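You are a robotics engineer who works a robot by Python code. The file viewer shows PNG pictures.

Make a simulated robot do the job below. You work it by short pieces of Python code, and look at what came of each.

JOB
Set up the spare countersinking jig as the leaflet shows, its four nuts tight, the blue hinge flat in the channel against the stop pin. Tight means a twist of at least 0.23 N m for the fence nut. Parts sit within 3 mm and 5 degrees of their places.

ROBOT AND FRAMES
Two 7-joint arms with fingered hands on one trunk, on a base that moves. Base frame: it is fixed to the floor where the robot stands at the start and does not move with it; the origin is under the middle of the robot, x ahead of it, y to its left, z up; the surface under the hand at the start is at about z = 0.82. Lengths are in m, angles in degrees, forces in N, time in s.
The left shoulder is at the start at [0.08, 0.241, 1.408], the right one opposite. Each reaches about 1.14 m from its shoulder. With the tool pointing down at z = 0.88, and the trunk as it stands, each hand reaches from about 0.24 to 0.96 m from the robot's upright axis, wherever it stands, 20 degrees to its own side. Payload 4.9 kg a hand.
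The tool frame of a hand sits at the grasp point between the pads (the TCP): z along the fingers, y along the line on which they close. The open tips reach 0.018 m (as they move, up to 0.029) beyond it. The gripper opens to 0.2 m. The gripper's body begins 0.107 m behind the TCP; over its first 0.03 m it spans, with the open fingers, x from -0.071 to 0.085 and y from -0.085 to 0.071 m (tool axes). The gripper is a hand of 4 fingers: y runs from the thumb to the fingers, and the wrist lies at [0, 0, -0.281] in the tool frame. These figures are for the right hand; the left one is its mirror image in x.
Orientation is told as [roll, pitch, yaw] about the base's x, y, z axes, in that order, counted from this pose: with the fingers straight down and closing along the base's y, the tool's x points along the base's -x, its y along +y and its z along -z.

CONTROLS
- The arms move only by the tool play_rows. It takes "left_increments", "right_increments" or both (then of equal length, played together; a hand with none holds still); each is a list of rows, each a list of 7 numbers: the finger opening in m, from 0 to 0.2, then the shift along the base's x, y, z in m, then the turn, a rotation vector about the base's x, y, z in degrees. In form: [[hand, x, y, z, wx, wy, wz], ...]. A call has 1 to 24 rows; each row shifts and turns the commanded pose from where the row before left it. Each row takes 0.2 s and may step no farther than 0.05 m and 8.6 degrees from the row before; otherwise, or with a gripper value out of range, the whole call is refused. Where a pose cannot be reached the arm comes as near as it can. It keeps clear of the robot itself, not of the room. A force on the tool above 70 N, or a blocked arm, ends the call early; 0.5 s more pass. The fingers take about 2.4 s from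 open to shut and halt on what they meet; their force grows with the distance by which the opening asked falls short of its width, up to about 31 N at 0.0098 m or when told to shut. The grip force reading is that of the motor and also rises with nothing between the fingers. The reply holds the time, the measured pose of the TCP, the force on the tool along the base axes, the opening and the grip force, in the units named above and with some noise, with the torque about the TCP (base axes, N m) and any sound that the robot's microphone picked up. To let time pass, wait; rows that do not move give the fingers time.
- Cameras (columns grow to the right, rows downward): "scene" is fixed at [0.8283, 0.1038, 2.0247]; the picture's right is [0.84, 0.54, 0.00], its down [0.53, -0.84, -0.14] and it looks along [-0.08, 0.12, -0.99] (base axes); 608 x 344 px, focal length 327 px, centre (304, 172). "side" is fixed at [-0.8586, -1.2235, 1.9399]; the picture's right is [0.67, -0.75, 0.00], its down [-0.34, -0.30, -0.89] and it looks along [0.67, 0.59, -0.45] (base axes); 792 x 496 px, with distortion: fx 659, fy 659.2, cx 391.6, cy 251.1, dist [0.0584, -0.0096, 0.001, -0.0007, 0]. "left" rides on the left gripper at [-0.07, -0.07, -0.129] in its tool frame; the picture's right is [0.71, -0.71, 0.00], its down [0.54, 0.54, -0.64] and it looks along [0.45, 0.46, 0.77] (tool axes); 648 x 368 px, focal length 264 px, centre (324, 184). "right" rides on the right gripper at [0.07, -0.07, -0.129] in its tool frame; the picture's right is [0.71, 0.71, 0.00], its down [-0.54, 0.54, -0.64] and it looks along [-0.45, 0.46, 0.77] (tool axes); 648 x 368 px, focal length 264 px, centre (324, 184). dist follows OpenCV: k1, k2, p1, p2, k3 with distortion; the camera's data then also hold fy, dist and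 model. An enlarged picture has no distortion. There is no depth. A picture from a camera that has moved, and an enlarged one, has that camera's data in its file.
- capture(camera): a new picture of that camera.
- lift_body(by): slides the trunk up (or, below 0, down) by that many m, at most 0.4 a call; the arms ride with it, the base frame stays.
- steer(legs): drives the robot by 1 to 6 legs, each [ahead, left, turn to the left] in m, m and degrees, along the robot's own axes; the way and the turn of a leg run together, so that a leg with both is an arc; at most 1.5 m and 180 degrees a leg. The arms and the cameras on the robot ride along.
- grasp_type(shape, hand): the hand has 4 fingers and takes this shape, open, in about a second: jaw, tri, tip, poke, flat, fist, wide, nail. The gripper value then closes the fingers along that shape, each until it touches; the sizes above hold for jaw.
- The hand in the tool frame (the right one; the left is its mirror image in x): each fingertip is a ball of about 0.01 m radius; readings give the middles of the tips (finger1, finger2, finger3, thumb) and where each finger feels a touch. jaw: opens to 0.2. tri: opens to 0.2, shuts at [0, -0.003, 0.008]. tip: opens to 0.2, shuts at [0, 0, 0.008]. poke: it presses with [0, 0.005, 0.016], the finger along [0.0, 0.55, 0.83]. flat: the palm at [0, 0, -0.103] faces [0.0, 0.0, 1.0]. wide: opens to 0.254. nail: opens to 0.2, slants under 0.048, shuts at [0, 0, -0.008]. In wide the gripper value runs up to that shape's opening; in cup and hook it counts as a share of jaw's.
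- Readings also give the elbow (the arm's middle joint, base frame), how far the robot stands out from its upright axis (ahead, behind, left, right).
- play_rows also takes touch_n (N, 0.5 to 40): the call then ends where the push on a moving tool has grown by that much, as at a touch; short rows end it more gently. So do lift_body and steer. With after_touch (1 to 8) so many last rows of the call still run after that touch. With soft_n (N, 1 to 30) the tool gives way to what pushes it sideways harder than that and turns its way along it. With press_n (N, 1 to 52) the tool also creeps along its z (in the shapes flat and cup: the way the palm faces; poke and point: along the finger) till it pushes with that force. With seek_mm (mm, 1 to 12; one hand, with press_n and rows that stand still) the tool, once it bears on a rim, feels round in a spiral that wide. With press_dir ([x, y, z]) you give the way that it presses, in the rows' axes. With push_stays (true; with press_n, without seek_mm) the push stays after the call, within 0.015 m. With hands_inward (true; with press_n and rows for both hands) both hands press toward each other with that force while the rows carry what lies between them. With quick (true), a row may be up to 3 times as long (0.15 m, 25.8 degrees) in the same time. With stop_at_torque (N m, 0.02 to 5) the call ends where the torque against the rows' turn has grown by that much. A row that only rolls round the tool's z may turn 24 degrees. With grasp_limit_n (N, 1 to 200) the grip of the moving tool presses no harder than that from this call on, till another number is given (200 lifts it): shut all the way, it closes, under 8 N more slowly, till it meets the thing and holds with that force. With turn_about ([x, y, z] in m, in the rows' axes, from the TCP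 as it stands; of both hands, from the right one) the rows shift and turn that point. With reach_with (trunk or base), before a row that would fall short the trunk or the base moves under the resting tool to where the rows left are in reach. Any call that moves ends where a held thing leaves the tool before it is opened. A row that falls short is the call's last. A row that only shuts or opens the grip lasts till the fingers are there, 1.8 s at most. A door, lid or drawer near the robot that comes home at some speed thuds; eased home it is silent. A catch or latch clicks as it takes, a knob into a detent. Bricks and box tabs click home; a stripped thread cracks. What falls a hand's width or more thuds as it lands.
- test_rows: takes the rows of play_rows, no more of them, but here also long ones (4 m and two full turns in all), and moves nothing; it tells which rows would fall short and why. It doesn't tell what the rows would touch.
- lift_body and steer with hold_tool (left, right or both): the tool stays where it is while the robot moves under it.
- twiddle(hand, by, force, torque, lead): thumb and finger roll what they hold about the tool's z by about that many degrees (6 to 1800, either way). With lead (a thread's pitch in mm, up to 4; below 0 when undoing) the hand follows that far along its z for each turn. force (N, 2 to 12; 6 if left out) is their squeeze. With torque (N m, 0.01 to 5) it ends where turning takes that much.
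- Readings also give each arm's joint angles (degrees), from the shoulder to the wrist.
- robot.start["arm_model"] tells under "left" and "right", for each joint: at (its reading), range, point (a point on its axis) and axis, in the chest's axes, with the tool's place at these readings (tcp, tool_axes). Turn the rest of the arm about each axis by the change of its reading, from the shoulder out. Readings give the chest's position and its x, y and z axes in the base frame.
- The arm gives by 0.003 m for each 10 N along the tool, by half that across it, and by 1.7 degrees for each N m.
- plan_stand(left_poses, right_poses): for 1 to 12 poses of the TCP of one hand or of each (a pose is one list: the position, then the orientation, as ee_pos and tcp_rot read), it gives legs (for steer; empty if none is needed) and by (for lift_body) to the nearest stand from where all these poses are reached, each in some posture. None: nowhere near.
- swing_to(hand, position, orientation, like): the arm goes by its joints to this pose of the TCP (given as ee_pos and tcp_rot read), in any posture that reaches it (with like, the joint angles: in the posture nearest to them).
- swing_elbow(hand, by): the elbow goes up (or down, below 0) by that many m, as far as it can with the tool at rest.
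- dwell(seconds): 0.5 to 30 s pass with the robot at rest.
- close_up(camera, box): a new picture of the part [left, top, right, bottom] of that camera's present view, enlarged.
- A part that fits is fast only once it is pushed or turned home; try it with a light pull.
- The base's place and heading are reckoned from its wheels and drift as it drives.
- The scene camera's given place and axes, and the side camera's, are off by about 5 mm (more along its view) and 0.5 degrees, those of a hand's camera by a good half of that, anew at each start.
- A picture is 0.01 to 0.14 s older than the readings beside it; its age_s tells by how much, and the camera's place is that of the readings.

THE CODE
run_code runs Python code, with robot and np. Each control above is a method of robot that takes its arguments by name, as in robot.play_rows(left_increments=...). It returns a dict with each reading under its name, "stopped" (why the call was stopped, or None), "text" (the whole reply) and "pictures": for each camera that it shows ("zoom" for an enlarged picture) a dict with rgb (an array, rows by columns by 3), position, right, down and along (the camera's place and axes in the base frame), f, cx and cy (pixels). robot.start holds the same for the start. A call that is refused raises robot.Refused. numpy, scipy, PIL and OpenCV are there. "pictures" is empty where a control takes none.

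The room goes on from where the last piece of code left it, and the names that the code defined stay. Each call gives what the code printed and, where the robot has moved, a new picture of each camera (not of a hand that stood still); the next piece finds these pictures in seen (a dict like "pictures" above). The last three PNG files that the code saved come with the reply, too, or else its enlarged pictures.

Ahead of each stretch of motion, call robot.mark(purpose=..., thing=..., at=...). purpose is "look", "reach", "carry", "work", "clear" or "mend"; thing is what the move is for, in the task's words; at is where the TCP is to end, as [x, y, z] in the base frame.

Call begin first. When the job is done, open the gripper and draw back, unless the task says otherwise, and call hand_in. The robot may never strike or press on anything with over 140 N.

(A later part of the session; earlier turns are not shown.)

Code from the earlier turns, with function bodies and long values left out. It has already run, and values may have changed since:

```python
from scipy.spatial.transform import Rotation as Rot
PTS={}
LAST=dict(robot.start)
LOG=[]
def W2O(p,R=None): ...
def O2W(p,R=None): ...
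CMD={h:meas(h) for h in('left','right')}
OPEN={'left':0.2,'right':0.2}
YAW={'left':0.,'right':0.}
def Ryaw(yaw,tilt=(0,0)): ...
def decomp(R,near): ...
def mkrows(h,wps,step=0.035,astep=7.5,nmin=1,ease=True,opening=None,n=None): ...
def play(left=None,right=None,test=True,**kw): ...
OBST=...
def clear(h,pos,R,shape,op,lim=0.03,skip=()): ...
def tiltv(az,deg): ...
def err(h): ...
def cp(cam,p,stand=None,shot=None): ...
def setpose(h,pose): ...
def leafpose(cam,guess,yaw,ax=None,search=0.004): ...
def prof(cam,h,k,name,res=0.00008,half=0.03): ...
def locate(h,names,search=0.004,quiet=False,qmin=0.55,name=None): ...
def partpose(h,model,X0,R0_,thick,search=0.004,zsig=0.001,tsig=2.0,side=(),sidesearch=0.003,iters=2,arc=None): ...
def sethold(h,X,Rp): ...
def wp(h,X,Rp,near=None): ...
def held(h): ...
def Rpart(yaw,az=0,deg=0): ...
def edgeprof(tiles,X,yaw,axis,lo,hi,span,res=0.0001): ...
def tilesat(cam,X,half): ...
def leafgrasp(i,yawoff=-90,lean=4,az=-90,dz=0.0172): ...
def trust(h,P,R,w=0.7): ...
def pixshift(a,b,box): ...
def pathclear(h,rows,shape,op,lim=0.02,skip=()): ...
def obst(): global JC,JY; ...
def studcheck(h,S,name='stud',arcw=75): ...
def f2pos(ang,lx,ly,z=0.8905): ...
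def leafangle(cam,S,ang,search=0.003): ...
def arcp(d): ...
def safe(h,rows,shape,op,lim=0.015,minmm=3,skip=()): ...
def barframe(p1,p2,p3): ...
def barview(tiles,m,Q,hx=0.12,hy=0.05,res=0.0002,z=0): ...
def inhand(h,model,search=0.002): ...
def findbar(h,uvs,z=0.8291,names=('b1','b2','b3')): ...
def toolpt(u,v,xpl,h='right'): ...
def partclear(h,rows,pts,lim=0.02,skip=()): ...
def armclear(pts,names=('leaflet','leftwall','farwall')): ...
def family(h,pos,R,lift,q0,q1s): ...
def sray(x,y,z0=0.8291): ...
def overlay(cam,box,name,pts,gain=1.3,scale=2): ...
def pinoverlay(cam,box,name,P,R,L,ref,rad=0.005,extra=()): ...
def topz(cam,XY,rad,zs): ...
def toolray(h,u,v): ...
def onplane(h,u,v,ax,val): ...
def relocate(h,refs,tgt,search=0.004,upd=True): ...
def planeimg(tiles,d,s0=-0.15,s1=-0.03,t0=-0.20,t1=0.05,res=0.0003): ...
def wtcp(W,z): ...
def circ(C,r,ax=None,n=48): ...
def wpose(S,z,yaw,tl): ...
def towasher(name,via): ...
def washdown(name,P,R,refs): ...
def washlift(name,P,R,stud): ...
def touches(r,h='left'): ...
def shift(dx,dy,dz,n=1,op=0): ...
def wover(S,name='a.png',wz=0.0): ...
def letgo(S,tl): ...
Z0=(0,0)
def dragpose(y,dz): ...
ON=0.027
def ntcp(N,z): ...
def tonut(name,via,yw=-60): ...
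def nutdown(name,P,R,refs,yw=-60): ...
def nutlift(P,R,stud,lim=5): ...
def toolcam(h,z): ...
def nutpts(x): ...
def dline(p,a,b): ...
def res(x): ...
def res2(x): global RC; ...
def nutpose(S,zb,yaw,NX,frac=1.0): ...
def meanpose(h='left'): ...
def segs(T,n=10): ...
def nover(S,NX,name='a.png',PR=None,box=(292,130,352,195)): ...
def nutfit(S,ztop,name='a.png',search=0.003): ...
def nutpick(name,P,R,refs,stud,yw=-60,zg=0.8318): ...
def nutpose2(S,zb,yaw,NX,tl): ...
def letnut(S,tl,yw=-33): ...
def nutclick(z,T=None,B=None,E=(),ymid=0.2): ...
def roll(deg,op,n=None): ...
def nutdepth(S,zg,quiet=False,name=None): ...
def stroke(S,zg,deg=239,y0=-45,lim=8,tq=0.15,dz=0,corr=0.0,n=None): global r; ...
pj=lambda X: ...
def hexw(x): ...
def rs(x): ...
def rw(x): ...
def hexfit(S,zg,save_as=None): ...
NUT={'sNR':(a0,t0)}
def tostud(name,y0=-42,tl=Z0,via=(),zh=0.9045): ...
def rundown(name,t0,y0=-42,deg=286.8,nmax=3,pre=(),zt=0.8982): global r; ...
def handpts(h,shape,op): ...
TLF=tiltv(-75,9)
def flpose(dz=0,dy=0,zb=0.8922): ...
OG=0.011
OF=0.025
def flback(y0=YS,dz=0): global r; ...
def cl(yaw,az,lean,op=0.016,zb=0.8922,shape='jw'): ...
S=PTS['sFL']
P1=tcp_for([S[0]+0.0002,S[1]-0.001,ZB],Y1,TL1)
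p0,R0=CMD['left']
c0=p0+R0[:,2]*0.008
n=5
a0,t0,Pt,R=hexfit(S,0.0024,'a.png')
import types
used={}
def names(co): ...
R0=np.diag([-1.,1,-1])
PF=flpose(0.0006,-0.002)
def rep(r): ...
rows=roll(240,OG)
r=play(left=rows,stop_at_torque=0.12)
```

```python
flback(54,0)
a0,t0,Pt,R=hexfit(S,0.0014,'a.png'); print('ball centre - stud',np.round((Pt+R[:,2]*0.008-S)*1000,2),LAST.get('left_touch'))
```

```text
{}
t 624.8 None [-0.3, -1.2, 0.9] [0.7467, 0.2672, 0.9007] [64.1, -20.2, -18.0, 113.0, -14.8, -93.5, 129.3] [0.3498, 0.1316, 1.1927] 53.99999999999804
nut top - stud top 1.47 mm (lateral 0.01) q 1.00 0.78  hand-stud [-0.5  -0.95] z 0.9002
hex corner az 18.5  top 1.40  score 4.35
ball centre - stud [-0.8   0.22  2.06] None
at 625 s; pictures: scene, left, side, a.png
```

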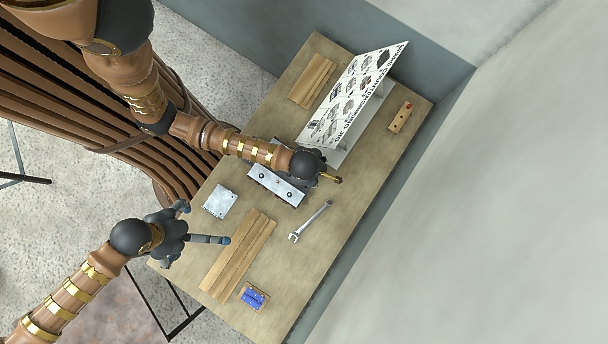

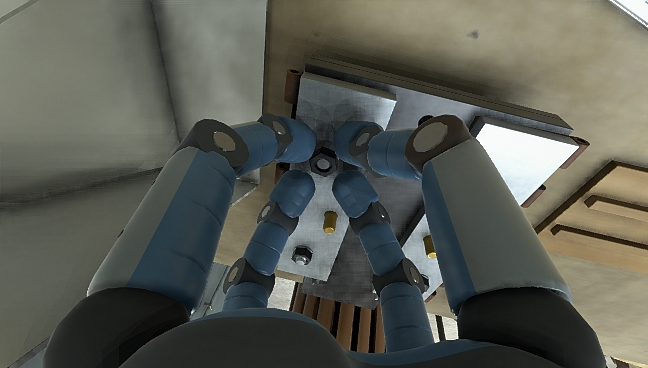

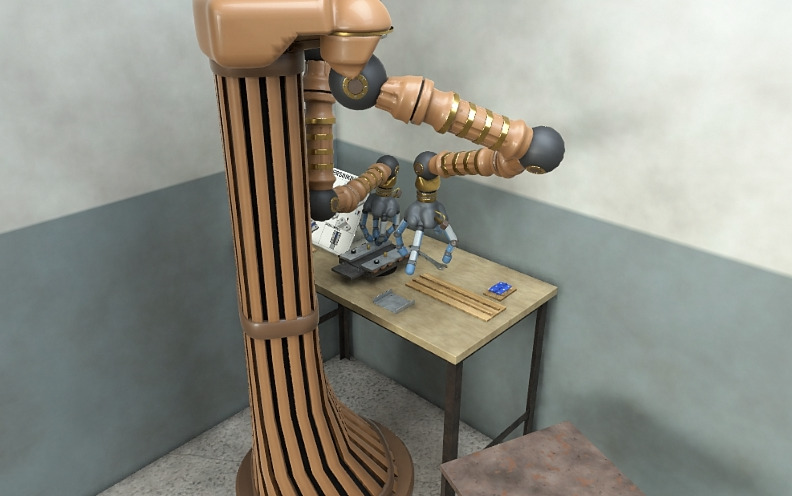

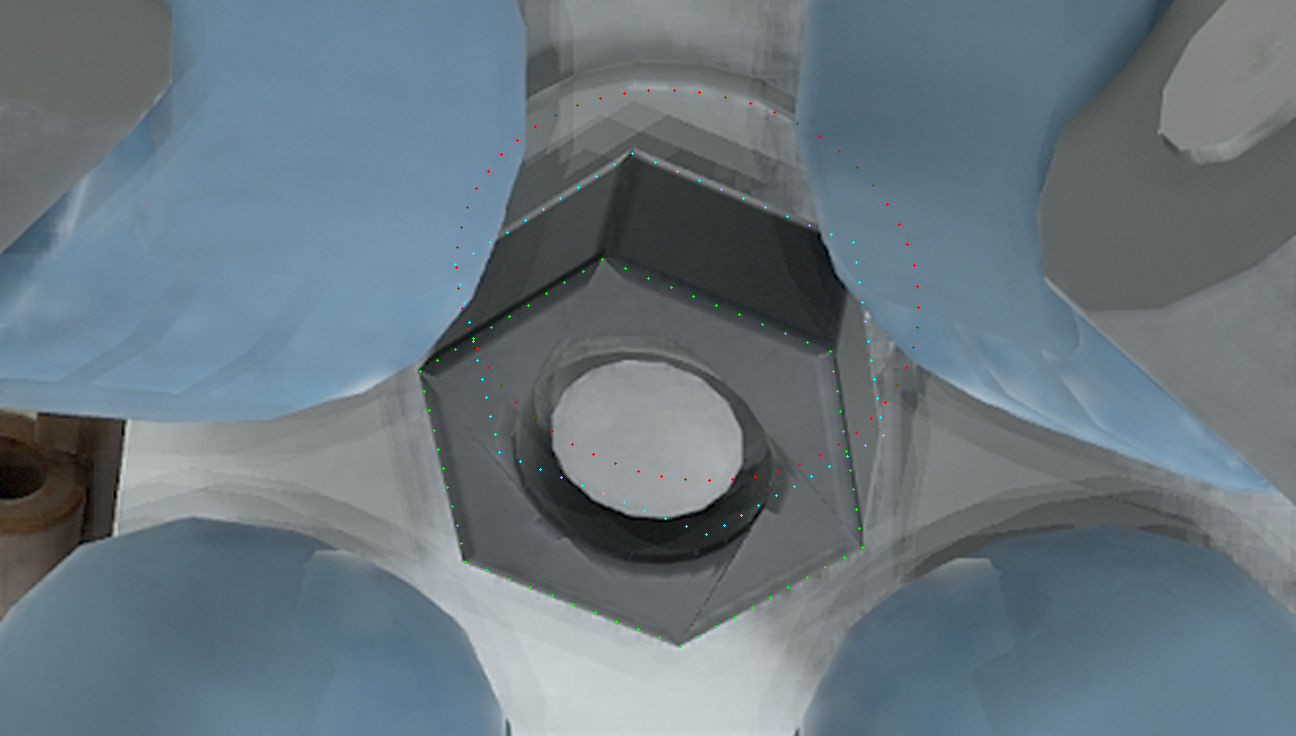

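```python
def flstroke(t0,y0=78,pre=(),dz=0,back=True):
    global r
    r=play(left=list(pre)+[[OG,0,0,0,0,0,0]],grasp_limit_n=6,test=False)
    rows=roll(YAW['left']+205,OG); w=pathclear('left',rows,'jw',0.016,0.008,skip=('sFL','barL','leaves')); print(w)
    assert all(v[0]>1.5 for v in w.values())
    r=play(left=rows,stop_at_torque=0.12); rep(r)
    if r['stopped'] or np.linalg.norm(r['left_contact_force'])>12: return None
    if back: flback(y0,dz)
    else: r=play(left=[[OF,0,0,0,0,0,0]],test=False)
    a0,t0,Pt,R=hexfit(S,max(-3.5,t0-1.1)/1000,'a.png'); print('ball centre - stud',np.round((Pt+R[:,2]*0.008-S)*1000,2),LAST.get('left_touch'))
    NUT['sFL']=(a0,t0); return t0
t0=flstroke(1.43,pre=shift(0.5,0,-0.3,1,OF),dz=-0.3)
if t0 is not None and t0<0.7: t0=flstroke(t0)
```

```text
{('leaflet', 'finger'): (4.1, 8)}
628.9 None F [-2.1, -2.9, 4.4] T [0.01, 0.04, 0.0] [0.7481, 0.264, 0.9032] [-7.2, -6.0, 154.3] op 0.019 4.7 
    [[-0.0149, -0.0003, 0.0068], [-0.0012, 0.015, 0.0067], [0.0141, -0.0006, 0.0058], [-0.0001, -0.015, 0.0047]] 
    [[-0.011, -0.0021, 0.0126], [-0.0004, 0.0089, 0.0101], [0.0068, 0.0002, 0.01], [-0.0012, -0.0104, 0.0131]]
{}
t 634.2 None [0.5, -0.3, -0.4] [0.7483, 0.2655, 0.8994] [69.1, -20.9, -21.8, 112.8, -16.8, -92.6, 151.6] [0.3537, 0.1182, 1.1947] 77.99999999999856
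nut top - stud top 0.51 mm (lateral -0.02) q 1.00 0.81  hand-stud [-0.01 -2.04] z 0.8991
hex corner az 14.5  top 0.64  score 4.60
ball centre - stud [-0.29 -0.79  0.94] [None, None, [0.02, -0.0056, 0.0187], None]
{('leaflet', 'finger'): (4.2, 9)}
638.2 None F [1.1, -1.2, 6.3] T [-0.02, -0.05, 0.04] [0.7475, 0.265, 0.9023] [-7.1, -6.1, 154.7] op 0.0159 5.4 
    [[-0.0122, 0.0008, 0.0051], [0.0, 0.0131, 0.0053], [0.0136, -0.0013, 0.0052], [-0.0002, -0.0113, 0.006]] 
    [None, [0.0004, 0.0069, 0.0098], [0.0065, -0.001, 0.0099], [0.0012, -0.0089, 0.0112]]
{}
t 643.6 None [0.8, 0.3, 0.8] [0.7477, 0.2656, 0.9003] [69.1, -20.9, -21.6, 112.9, -16.5, -92.7, 151.7] [0.355, 0.119, 1.1954] 77.99999999999852
nut top - stud top -0.70 mm (lateral -0.00) q 1.00 0.68  hand-stud [ 0.34 -0.92] z 0.8997
hex corner az 54.5  top -0.52  score 4.39
ball centre - stud [0.08 0.3  1.54] [None, None, [0.0205, -0.0063, 0.0194], None]
at 644 s; pictures: scene, left, side, a.png
```

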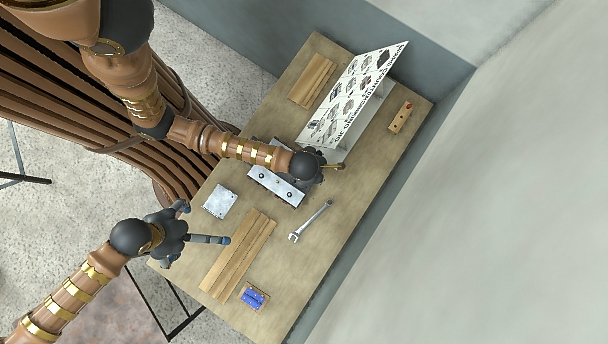

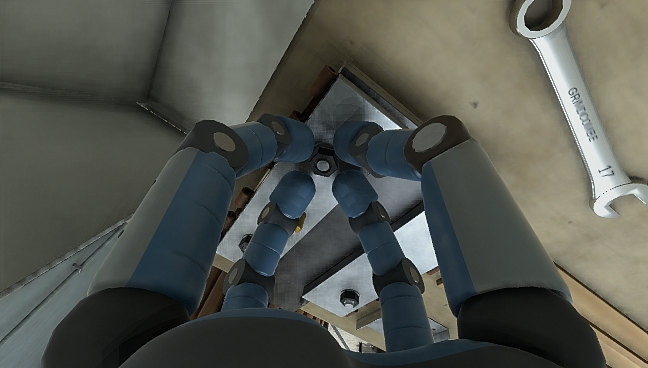

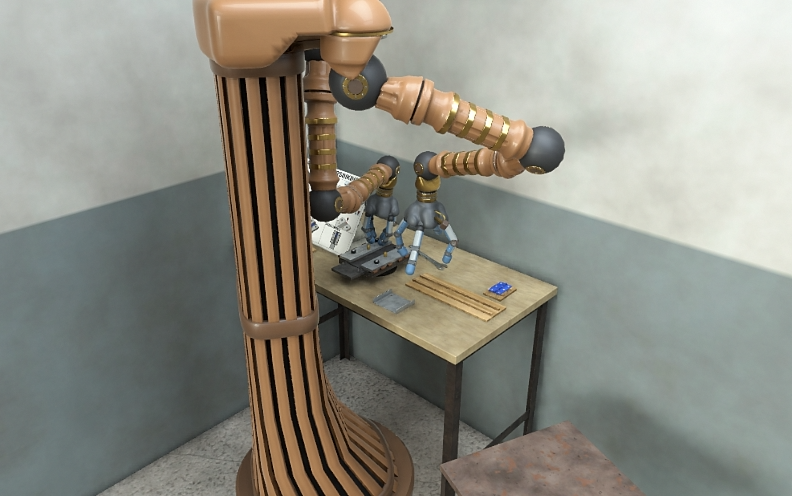

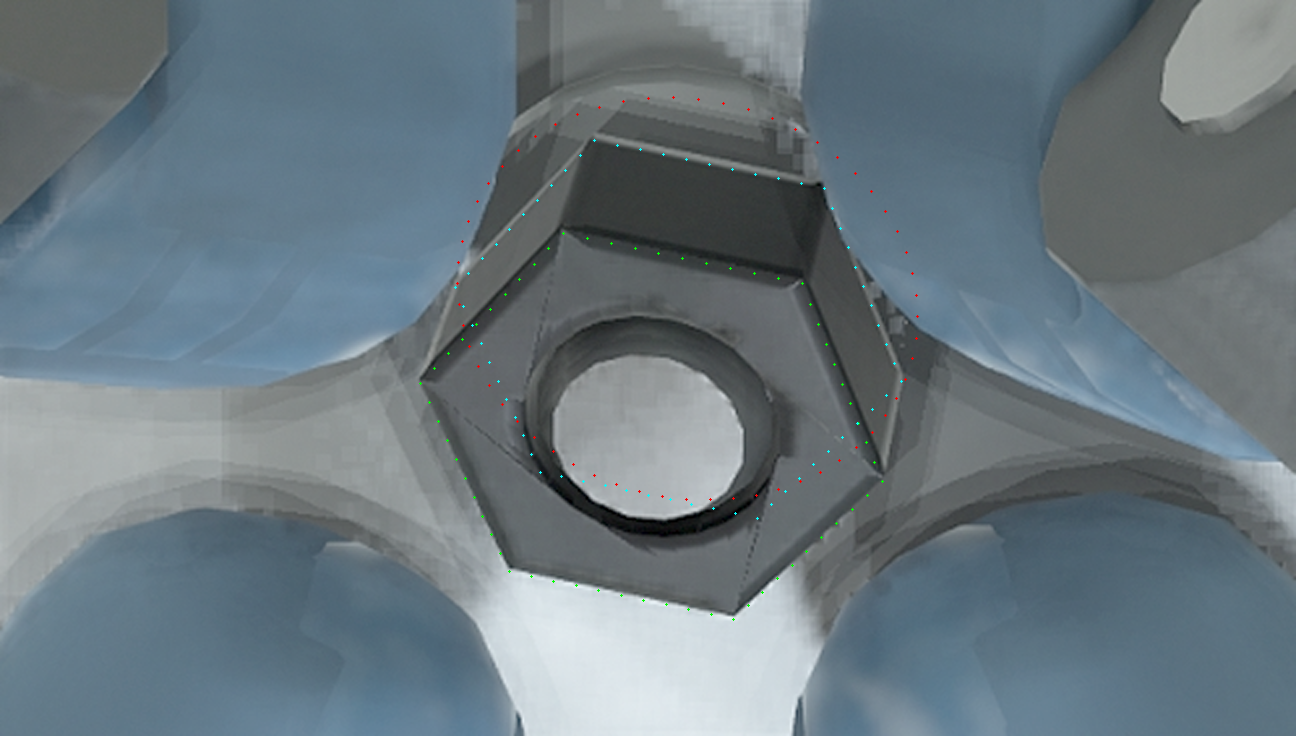

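```python
def flstroke(t0,y0=78,pre=(),dz=0,back=True,gl=4,og=0.011,deg=None):
    global r
    r=play(left=list(pre)+[[og,0,0,0,0,0,0]],grasp_limit_n=gl,test=False); rep(r)
    rows=roll(deg or YAW['left']+205,og); w=pathclear('left',rows,'jw',0.016,0.008,skip=('sFL','barL','leaves')); print(w)
    assert all(v[0]>1.5 for v in w.values())
    r=play(left=rows,stop_at_torque=0.12); rep(r)
    if r['stopped'] or np.linalg.norm(r['left_contact_force'])>12: return None
    if back: flback(y0,dz)
    else: r=play(left=[[OF,0,0,0,0,0,0]],test=False)
    a0,t0,Pt,R=hexfit(S,max(-3.5,t0-1.0)/1000,'a.png'); print('ball centre - stud',np.round((Pt+R[:,2]*0.008-S)*1000,2),LAST.get('left_touch'))
    NUT['sFL']=(a0,t0); return t0
t0=flstroke(-0.65)
```

```text
644.7 None F [0.8, 0.0, 1.0] T [-0.01, 0.0, 0.03] [0.7475, 0.2656, 0.9006] [3.8, -8.4, 77.2] op 0.0167 2.9 
    [[-0.016, -0.0004, 0.0067], [-0.0005, 0.0173, 0.0079], [0.0164, -0.0004, 0.0068], [-0.0005, -0.0171, 0.0073]] 
    [[-0.0092, -0.0002, 0.0116], [0.0004, 0.0107, 0.0103], [0.0081, 0.0008, 0.0092], [-0.0012, -0.0103, 0.0109]]
{('leaflet', 'finger'): (4.2, 9)}
647.8 stopped in row 12 (left hand): the held thing left the tool; the commanded pose is now the measured one F [0.4, 0.9, 2.9] T [0.03, 0.05, 0.03] [0.7491, 0.2649, 0.9032] [-8.1, -3.7, 171.7] op 0.0154 4.7 
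    [[-0.0138, -0.0008, 0.0063], [-0.0002, 0.0128, 0.006], [0.0119, -0.0002, 0.0047], [-0.0002, -0.0135, 0.0061]] 
    [[-0.0094, -0.0009, 0.0132], [0.0002, 0.0074, 0.0072], [0.008, 0.0014, 0.0106], None]
at 648 s; pictures: scene, left, side
```

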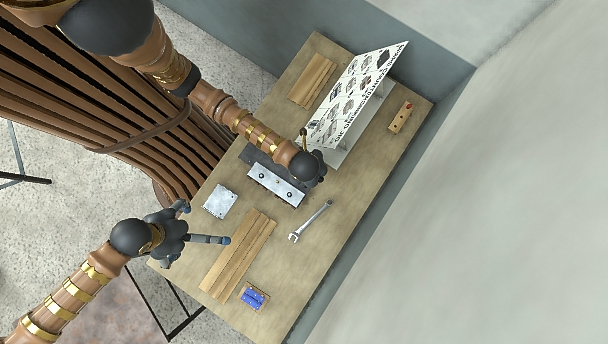

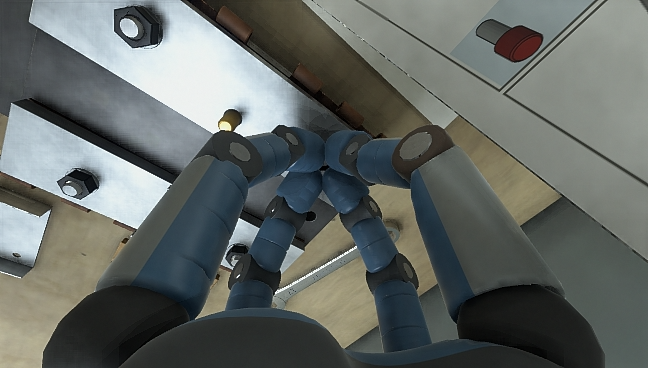

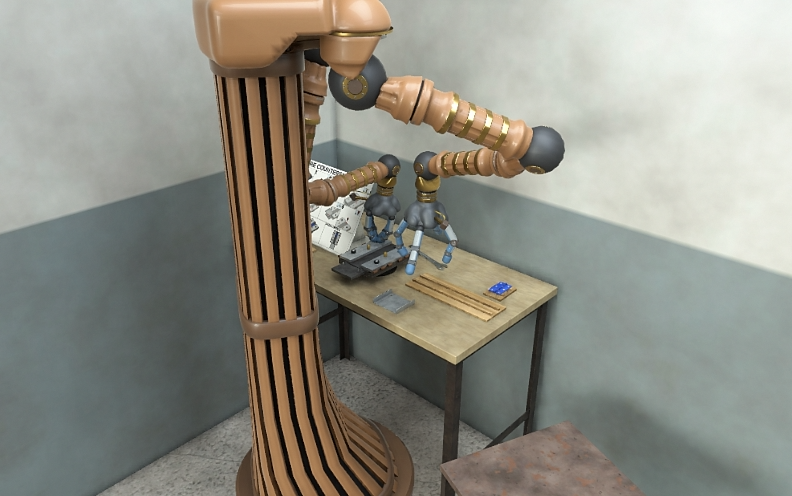

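```python
def flback2(y0=78,dz=0.0,dx=0.0005,dy=-0.002):
    global r
    tgt=flpose(dz,dy)+[dx,0,0]; P,Rw=O2W(*CMD['left']); ya=YAW['left']
    Rt=Ryaw(ya,TLF); rv=np.degrees(Rot.from_matrix(W2O(tgt,Rt)[1]@CMD['left'][1].T).as_rotvec())
    d=(tgt+[0,-0.002,0.010]-P)*1000
    row1=shift(*d,1,OF)[0]; row1[4:7]=list(rv)
    z=W2O(tgt,Rt)[1][:,2]; deg=ya-y0; n=int(np.ceil(abs(deg)/23.9))
    rows=[[OF,0,0,0,0,0,0],row1]+shift(0,-12,5,1,OF)+[[OF,0,0,0,*(z*deg/n)]]*n+shift(0,12,-3,1,OF)+shift(0,2,-8,1,OF)+shift(0,0,-4,1,OF)
    w=pathclear('left',rows[1:],'jw',None,0.008,skip=('barL','leaves','sFL')); print(w,np.round(rv,2))
    r=play(left=rows+[[OF,0,0,0,0,0,0]]); rep(r); print(YAW['left'],O2W(*CMD['left'])[0]-tgt)
flback2()
a0,t0,Pt,R=hexfit(S,-0.0016,'a.png'); print('ball centre - stud',np.round((Pt+R[:,2]*0.008-S)*1000,2),LAST.get('left_touch'))
```

```text
{('leaflet', 'finger'): (7.5, 0)} [ 0.06 -0.18 -0.01]
652.5 None F [-0.3, 1.2, 0.4] T [0.0, -0.01, -0.01] [0.7482, 0.2662, 0.9004] [3.9, -7.8, 77.2] op 0.0245 0.0 
    [[-0.0225, -0.0005, 0.0082], [-0.0008, 0.022, 0.0076], [0.0221, 0.0007, 0.0085], [-0.0002, -0.0216, 0.0086]] 
    None
78.0 [ 0. -0.  0.]
nut top - stud top 1.01 mm (lateral -1.23) q 0.97 0.38  hand-stud [ 0.98 -0.83] z 0.9001
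hex corner az 37.0  top -1.66  score 4.21
ball centre - stud [0.66 0.34 1.95] None
at 653 s; pictures: scene, left, side, a.png
```

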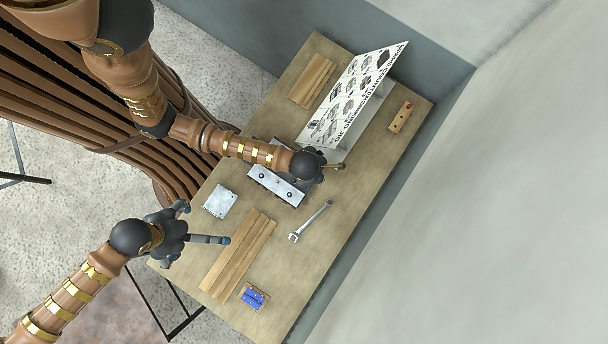

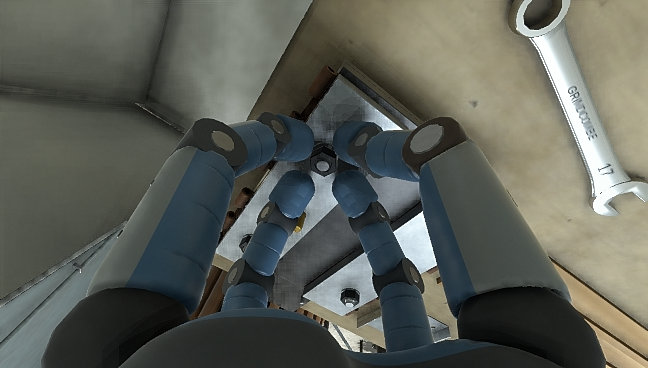

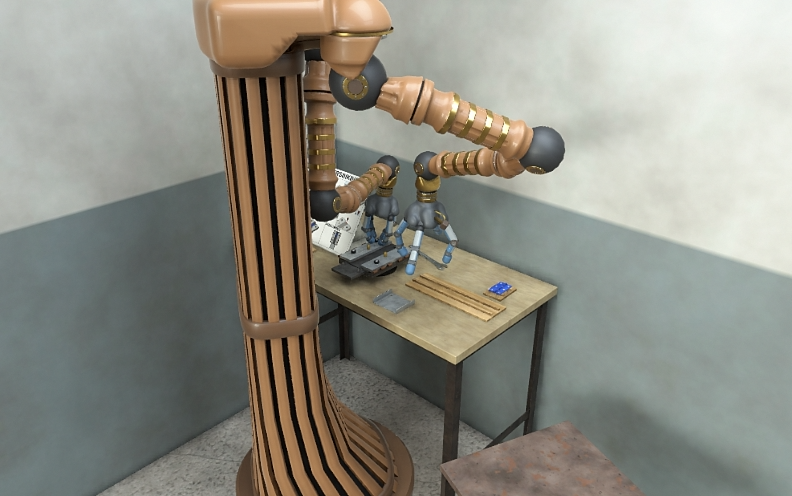

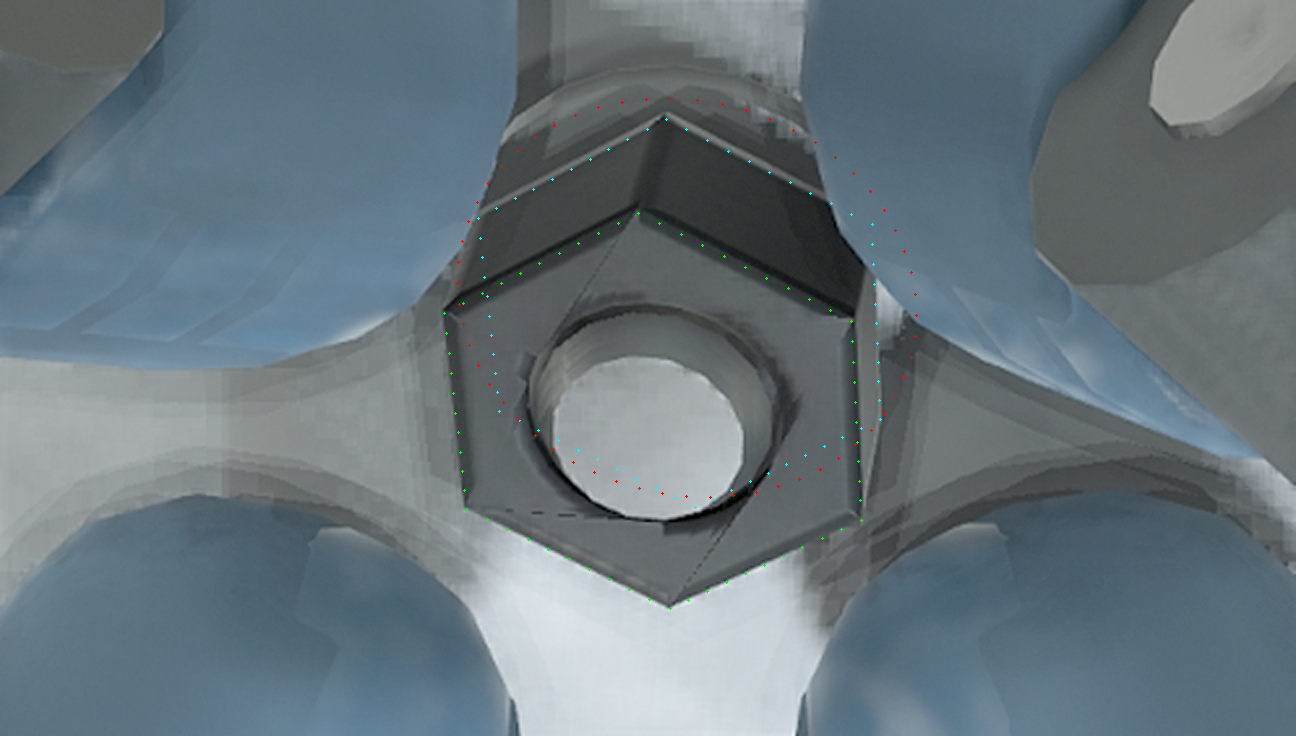

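```python
def flstroke2(t0,deg,gl=4,og=0.012,down=2.0,pre=()):
    global r
    r=play(left=list(pre)+[[og,0,0,0,0,0,0]],grasp_limit_n=gl,test=False); rep(r)
    rows=[list(x) for x in roll(deg,og)]
    for x in rows[:6]: x[3]=-down/1000/min(6,len(rows))
    w=pathclear('left',rows,'jw',0.016,0.008,skip=('sFL','barL','leaves')); print(w)
    assert all(v[0]>1.5 for v in w.values())
    r=play(left=rows,stop_at_torque=0.12); rep(r)
flstroke2(-1.72,283,pre=shift(-0.4,0,-0.5,1,OF))
if np.linalg.norm(r['left_contact_force'])<14:
    flback2(78,-0.0005,0.0002)
    a0,t0,Pt,R=hexfit(S,-0.0026,'a.png'); print('ball centre - stud',np.round((Pt+R[:,2]*0.008-S)*1000,2),LAST.get('left_touch'))
```

```text
653.7 None F [0.9, -1.0, 0.6] T [0.0, -0.02, 0.01] [0.749, 0.2664, 0.8983] [3.9, -7.8, 77.1] op 0.0182 2.8 
    [[-0.0158, -0.0004, 0.0066], [-0.0001, 0.0163, 0.007], [0.0162, -0.0005, 0.0079], [0.0003, -0.0165, 0.0072]] 
    [[-0.0087, 0.0002, 0.0112], [-0.0019, 0.0095, 0.0117], [0.0076, -0.0025, 0.0093], [0.0015, -0.0089, 0.0099]]
{('leaflet', 'finger'): (4.3, 9)}
656.7 None F [-0.3, 0.5, 5.1] T [0.0, 0.01, -0.01] [0.748, 0.2668, 0.8981] [-7.2, -5.8, 154.2] op 0.0191 3.7 
    [[-0.0158, -0.0024, 0.0066], [-0.0012, 0.0174, 0.0065], [0.0157, -0.0003, 0.006], [0.0, -0.0151, 0.0069]] 
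    [[-0.0097, 0.0001, 0.0109], [0.0007, 0.01, 0.0091], [0.0094, 0.0013, 0.0097], [-0.001, -0.0083, 0.0115]]
{} [0. 0. 0.]
662.7 None F [0.6, 0.3, 2.1] T [-0.02, 0.02, 0.02] [0.7482, 0.2671, 0.9002] [3.7, -7.5, 77.2] op 0.0247 0.1 
    [[-0.0227, 0.0, 0.0076], [-0.0002, 0.0217, 0.0077], [0.0208, 0.0001, 0.0082], [0.0, -0.022, 0.0074]] 
    [None, None, [0.0184, -0.0067, 0.0196], None]
78.00000000000001 [-0.  0.  0.]
nut top - stud top -2.49 mm (lateral -0.13) q 0.90 0.57  hand-stud [ 0.2  -0.32] z 0.8995
hex corner az 21.0  top -2.73  score 3.52
ball centre - stud [-0.09  0.83  1.37] [None, None, [0.0184, -0.0067, 0.0196], None]
at 663 s; pictures: scene, side, a.png
```

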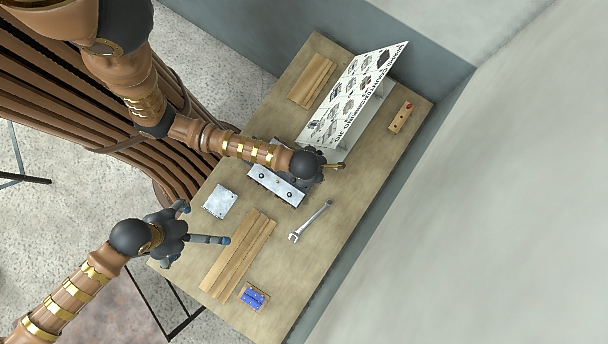

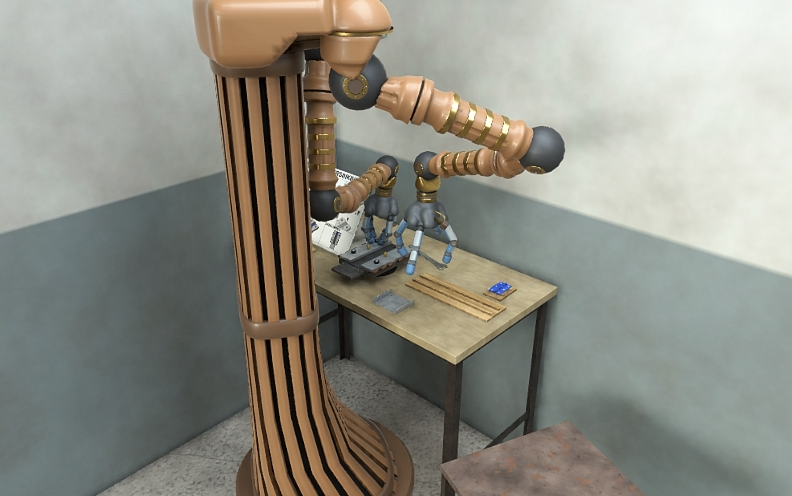

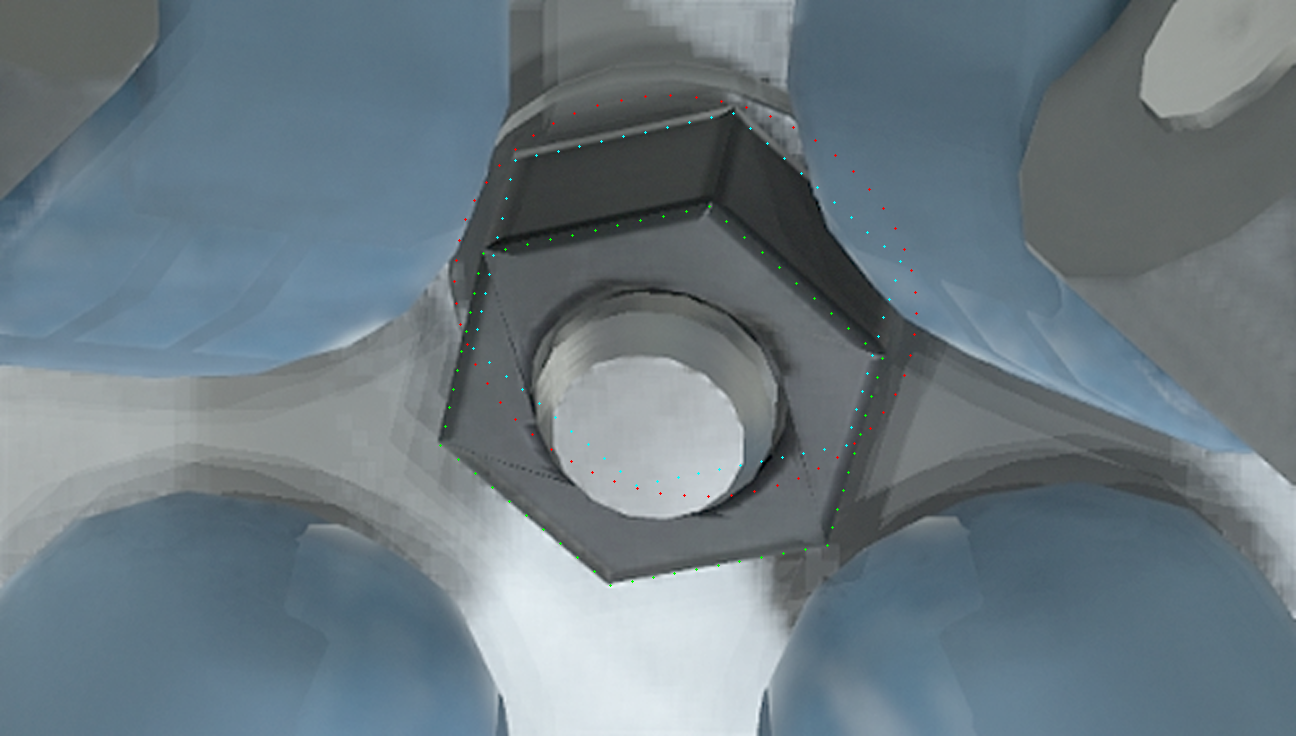

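```python
flstroke2(-2.77,283-50,pre=shift(0,-0.3,-0.3,1,OF),down=2.0)
r=play(left=shift(0,0,2,1,OF),test=False)
a0,t0,Pt,R=hexfit(S,-0.0035,'a.png'); print('ball centre - stud',np.round((Pt+R[:,2]*0.008-S)*1000,2),LAST.get('left_touch'),YAW)
```

```text
663.6 None F [-1.1, -1.7, 2.7] T [-0.06, 0.02, 0.0] [0.7492, 0.2667, 0.8993] [3.8, -7.6, 77.2] op 0.0176 3.7 
    [[-0.0179, -0.0001, 0.0068], [0.0004, 0.0163, 0.0071], [0.0169, -0.0004, 0.0084], [0.0007, -0.0165, 0.0066]] 
    [[-0.0098, 0.0, 0.0119], [-0.0003, 0.0091, 0.011], [0.0119, -0.0019, 0.0139], [0.0004, -0.0081, 0.011]]
{('leaflet', 'finger'): (5.2, 2)}
666.1 None F [-0.1, -3.4, 5.8] T [-0.04, 0.02, 0.05] [0.7487, 0.2647, 0.8986] [-9.1, 1.8, -156.0] op 0.0169 3.7 
    [[-0.0152, 0.0018, 0.0074], [-0.0001, 0.0146, 0.0066], [0.0136, -0.0002, 0.0059], [0.0, -0.0147, 0.0064]] 
    [[-0.0097, 0.0004, 0.0109], [-0.0013, 0.0065, 0.01], [0.0082, -0.001, 0.0116], [0.0003, -0.0087, 0.0131]]
nut top - stud top -2.62 mm (lateral 0.20) q 0.69 0.53  hand-stud [ 0.24 -3.44] z 0.8993
hex corner az 30.0  top -3.69  score 1.50
ball centre - stud [-0.08 -2.15  1.15] [[-0.0101, 0.0022, 0.012], [-0.0008, 0.009, 0.011], [0.0087, 0.0002, 0.0128], None] {'left': np.float64(-155.00000000000102), 'right': np.float64(22.000000000000007)}
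at 667 s; pictures: scene, left, side, a.png
```

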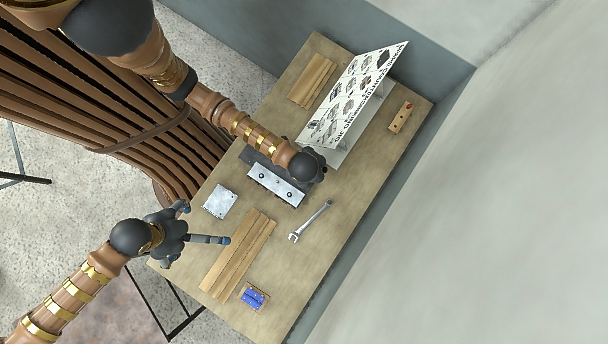

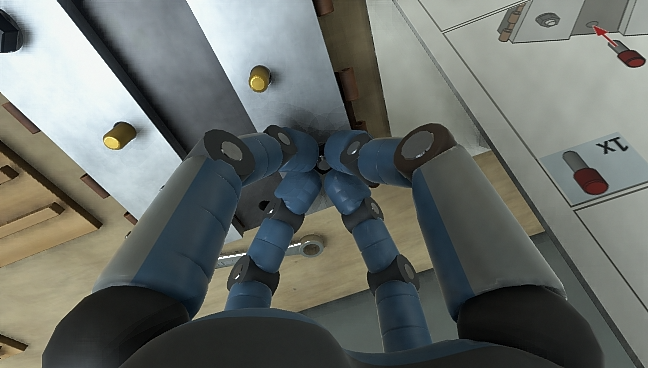

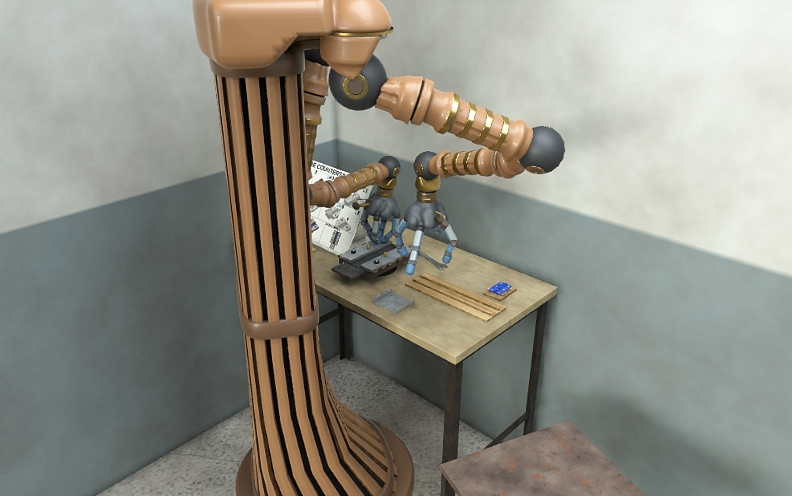

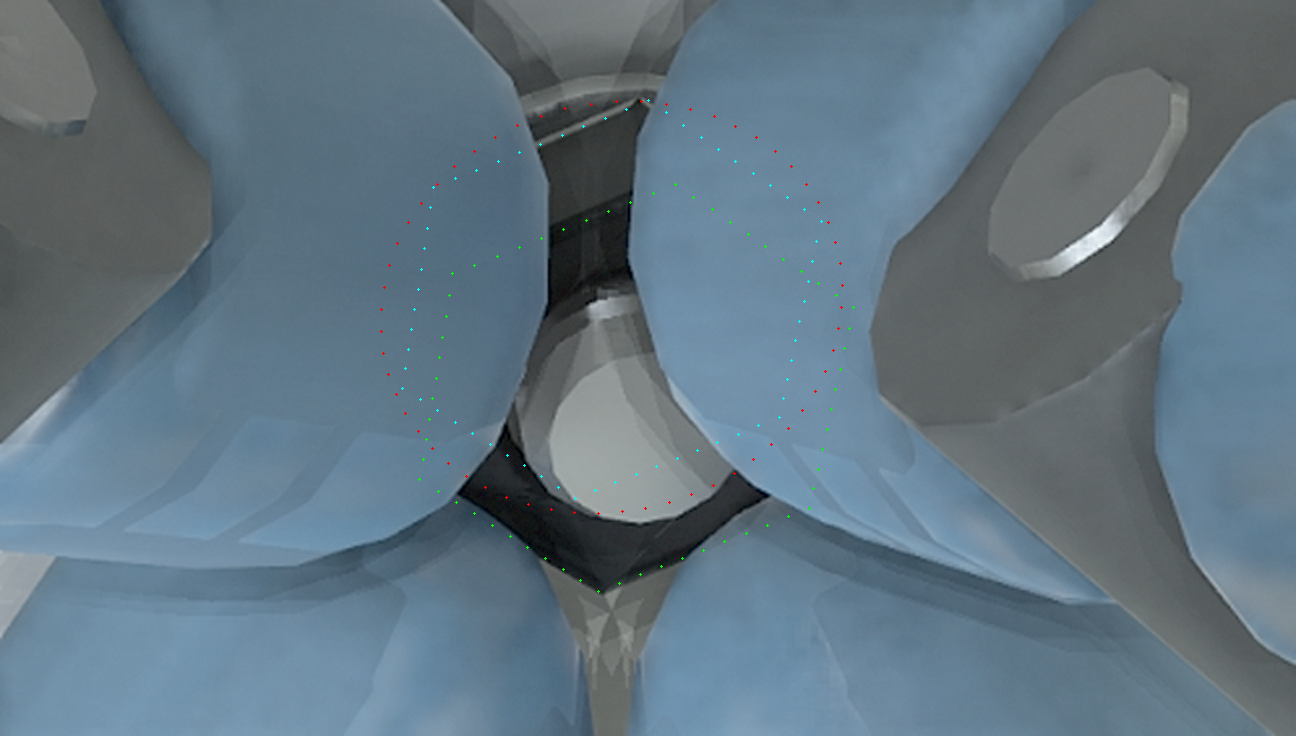

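```python
a0,t0,Pt,R=hexfit(S,-0.0035,'a.png'); print('ball centre - stud',np.round((Pt+R[:,2]*0.008-S)*1000,2))
for L in LOG:
    if L['left_shape']=='nail' and L['left_finger_force']>2.5 and L['t']>330:
        print(L['t'],L['left_ee_pos'][2],'op',L['left_opening'],'ff',L['left_finger_force'],L['left_fingertips'])
for k in ['barL','barR','jig','ext','leaves','lbase','gus1','spanner','dL','dR','sFL','wboard','wrail','tray','rack']:
    c_o,A_o,h_o=OBST[k]; print(k,np.round(c_o,4),np.round(h_o,4),np.round(np.degrees(np.arctan2(A_o[1,0],A_o[0,0])),1))
```

```text
nut top - stud top -2.66 mm (lateral 0.24) q 0.68 0.35  hand-stud [ 0.24 -3.44] z 0.8993
hex corner az 30.0  top -3.69  score 1.49
ball centre - stud [-0.08 -2.15  1.15]
344.6 0.8644 op 0.0132 ff 5.1 [[-0.1231, -0.0006, 0.003], [0.0004, 0.0152, -0.0098], [0.1214, 0.0001, 0.0027], [0.0003, -0.0163, -0.0092]]
348.0 0.8992 op 0.012 ff 5.0 [[-0.1208, -0.0003, 0.0042], [0.0001, 0.0153, -0.0087], [0.1215, 0.0004, 0.0043], [0.0002, -0.0154, -0.0086]]
349.1 0.8941 op 0.012 ff 5.2 [[-0.1208, -0.0003, 0.0042], [0.0001, 0.0153, -0.0087], [0.1215, 0.0004, 0.0043], [0.0002, -0.0154, -0.0086]]
350.4 0.89 op 0.0122 ff 5.5 [[-0.1208, -0.0003, 0.0042], [0.0011, 0.015, -0.0078], [0.1215, 0.0004, 0.0043], [0.0002, -0.0154, -0.0086]]
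350.9 0.8894 op 0.0122 ff 5.4 [[-0.1208, -0.0003, 0.0042], [0.0011, 0.015, -0.0078], [0.1215, 0.0004, 0.0043], [0.0002, -0.0154, -0.0086]]
360.1 0.8598 op 0.0124 ff 5.1 [[-0.1228, 0.0, 0.0021], [0.0004, 0.0166, -0.0072], [0.1259, -0.0002, 0.0028], [-0.0006, -0.015, -0.0085]]
362.7 0.9009 op 0.0122 ff 5.6 [[-0.1209, 0.0012, 0.0042], [0.0004, 0.0166, -0.0072], [0.1225, -0.0009, 0.0029], [-0.0006, -0.015, -0.0085]]
363.7 0.898 op 0.0122 ff 4.9 [[-0.1209, 0.0012, 0.0042], [0.0004, 0.0166, -0.0072], [0.1225, -0.0009, 0.0029], [-0.0006, -0.015, -0.0085]]
365.6 0.8905 op 0.012 ff 4.8 [[-0.1209, 0.0012, 0.0042], [0.0004, 0.0166, -0.0072], [0.1225, -0.0009, 0.0029], [-0.0004, -0.0139, -0.0094]]
401.3 0.8626 op 0.01 ff 4.8 [[-0.1239, -0.0005, 0.0033], [-0.0008, 0.016, -0.0076], [0.1224, 0.0002, 0.003], [0.0001, -0.0156, -0.0077]]
404.9 0.9012 op 0.0105 ff 4.7 [[-0.1213, -0.0006, 0.0043], [-0.0008, 0.016, -0.0076], [0.1224, 0.0002, 0.003], [0.0001, -0.0156, -0.0077]]
406.0 0.9012 op 0.0105 ff 4.7 [[-0.1213, -0.0006, 0.0043], [-0.0008, 0.016, -0.0076], [0.1224, 0.0002, 0.003], [0.0001, -0.0156, -0.0077]]
408.2 0.893 op 0.0104 ff 4.9 [[-0.1213, -0.0006, 0.0043], [-0.0008, 0.016, -0.0076], [0.1224, 0.0002, 0.003], [0.0001, -0.0156, -0.0077]]
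417.9 0.8632 op 0.0084 ff 5.2 [[-0.1208, -0.0004, 0.0029], [-0.0004, 0.0154, -0.0069], [0.1211, -0.0003, 0.0045], [-0.0005, -0.0142, -0.0075]]
421.7 0.9035 op 0.0084 ff 5.0 [[-0.1208, -0.0004, 0.0029], [-0.0002, 0.0153, -0.0067], [0.1211, -0.0003, 0.0045], [-0.0005, -0.0142, -0.0075]]
424.0 0.8931 op 0.0085 ff 5.3 [[-0.1208, -0.0004, 0.0029], [-0.0003, 0.016, -0.0068], [0.1211, -0.0003, 0.0045], [-0.0005, -0.0142, -0.0075]]
433.8 0.861 op 0.0106 ff 4.5 [[-0.122, 0.0, 0.004], [0.0004, 0.0149, -0.0081], [0.1312, 0.0004, -0.0009], [0.0001, -0.0157, -0.0082]]
437.4 0.9027 op 0.0106 ff 4.8 [[-0.1209, 0.0004, 0.0042], [0.0004, 0.0149, -0.0081], [0.1312, 0.0004, -0.0009], [0.0003, -0.0141, -0.0078]]
439.7 0.8917 op 0.0106 ff 4.8 [[-0.1209, 0.0004, 0.0042], [-0.0003, 0.0164, -0.0072], [0.1312, 0.0004, -0.0009], [0.0003, -0.0141, -0.0078]]
barL [0.6835 0.2675 0.8727] [0.1056 0.0279 0.005 ] -1.7
barR [0.6802 0.1615 0.8727] [0.1056 0.0279 0.005 ] -1.7
jig [0.6819 0.2145 0.8553] [0.11  0.081 0.01 ] -1.7
ext [0.5399 0.2187 0.8576] [0.033 0.05  0.005] -1.7
leaves [0.6819 0.2145 0.8695] [0.105  0.094  0.0045] -1.7
lbase [0.745 0.54  0.822] [0.097 0.21  0.002] -1.5
gus1 [0.765 0.412 0.86 ] [0.045 0.002 0.04 ] 0.0
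spanner [0.865 0.125 0.824] [0.02  0.11  0.005] -8.0
dL [0.6831 0.2563 0.885 ] [0.0048 0.0048 0.009 ] 0.0
dR [0.6805 0.1724 0.885 ] [0.0048 0.0048 0.009 ] 0.0
sFL [0.7437 0.2706 0.8777] [0.005  0.005  0.0125] 0.0
wboard [0.5723 0.579  0.823 ] [0.0495 0.11   0.0036] 0.0
wrail [0.5976 0.579  0.8307] [0.006  0.105  0.0041] 0.0
tray [0.533 0.    0.828] [0.045  0.051  0.0085] -1.0
rack [ 0.696  -0.123   0.8274] [0.054 0.171 0.008] -0.8
at 667 s; pictures: a.png
```

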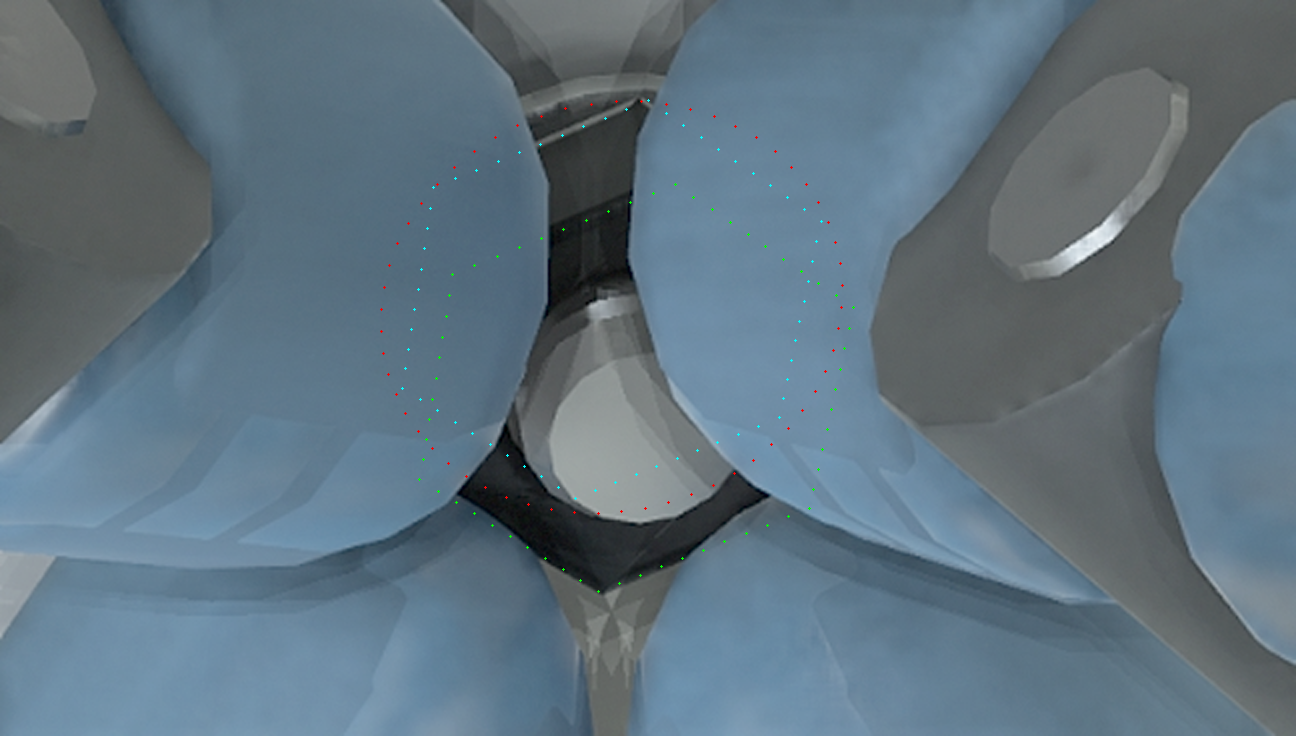

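```python
print(ON, LAST['left_opening'], OPEN)
P,Rw=O2W(*CMD['left'])
wps=[(P+[0,-0.003,0.012],-155,TLF,0.03),(P+[-0.008,-0.022,0.028],-160,TLF,0.03),((0.69,0.228,0.948),-175,tiltv(-90,4),0.06),((0.632,0.238,0.955),-190,Z0,0.11)]
rows=mkrows('left',wps,step=0.03,astep=8,ease='soft'); print(len(rows),[round(x[0],3) for x in rows])
print(pathclear('left',rows,'jw',None,0.015,skip=('sFL',)))
for op in (0.2,0.1): print(op,clear('left',np.array([0.632,0.238,0.955]),Ryaw(-190,Z0),'nail',op,0.04))
def tight_pose(name,yaw,lean_az,lean,z=0.8845):
    tl=tiltv(lean_az,lean); S_=PTS[name]; return np.array([S_[0],S_[1],z]),tl
for name,yaw,az,lean in (('sNL',-194.5,165.5,5.5),('sNR',-55,-55,5.5),('sFR',-35,-35,5.5),('sFL',-30,-80,6.5)):
    print(name)
    for d in (0,10,20,30):
        Pp,tl=tight_pose(name,yaw-d,az-d,lean)
        print('  ',d,[x for x in clear('left',Pp,Ryaw(yaw-d,tl),'nh',0.012,0.008,skip=(name,)) if x[1]!='tip'])
    Pp,tl=tight_pose(name,yaw,az,lean); print('   open',[x for x in clear('left',Pp,Ryaw(yaw,tl),'nail',0.026,0.008,skip=(name,)) if x[1]!='tip'])
```

```text
0.027 0.0194 {'left': 0.025, 'right': 0.11}
8 [0.029, 0.03, 0.031, 0.047, 0.067, 0.088, 0.103, 0.11]
{('leaflet', 'finger'): (1.1, 0), ('barL', 'tip'): (6.9, 0), ('leaves', 'tip'): (10.6, 0), ('leaflet', 'palm'): (14.4, 0)}
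0.2 [('leaflet', 'tip', 39.9)]
0.1 []
sNL
   0 [('barL', 'idle', -0.3), ('leaves', 'idle', 3.4)]
   10 [('leaves', 'idle', 3.4), ('barL', 'idle', 5.5)]
   20 [('leaves', 'idle', 3.4)]
   30 [('barR', 'idle', -0.0), ('leaves', 'idle', 3.4)]
   open []
sNR
   0 []
   10 [('barL', 'idle', 2.1), ('leaves', 'idle', 5.6), ('dR', 'finger', 7.0)]
   20 [('barL', 'idle', -0.3), ('leaves', 'idle', 3.4), ('dR', 'finger', 5.5)]
   30 [('sNL', 'idle', -3.6), ('barL', 'idle', -0.3), ('leaves', 'idle', 3.4), ('dR', 'finger', 6.3)]
   open [('dR', 'finger', 6.8)]
sFR
   0 [('leaves', 'idle', 3.4)]
   10 [('barL', 'idle', -0.2), ('leaves', 'idle', 3.4)]
   20 [('dL', 'idle', -6.2), ('barL', 'idle', -0.3), ('leaves', 'idle', 3.4)]
   30 [('dL', 'idle', -10.2), ('barL', 'idle', -0.3), ('leaves', 'idle', 3.4)]
   open []
sFL
   0 [('leaflet', 'palm', 5.0)]
   10 [('leaflet', 'palm', 5.3)]
   20 [('leaflet', 'idle', -3.3), ('leaflet', 'palm', 5.2)]
   30 [('leaflet', 'idle', -15.3), ('jig', 'idle', 1.3), ('leaflet', 'palm', 4.6), ('barR', 'idle', 4.7), ('leaves', 'idle', 5.4), ('dL', 'finger', 6.7)]
   open [('leaflet', 'palm', 5.0)]
at 667 s; pictures: none, as the robot has not moved
```

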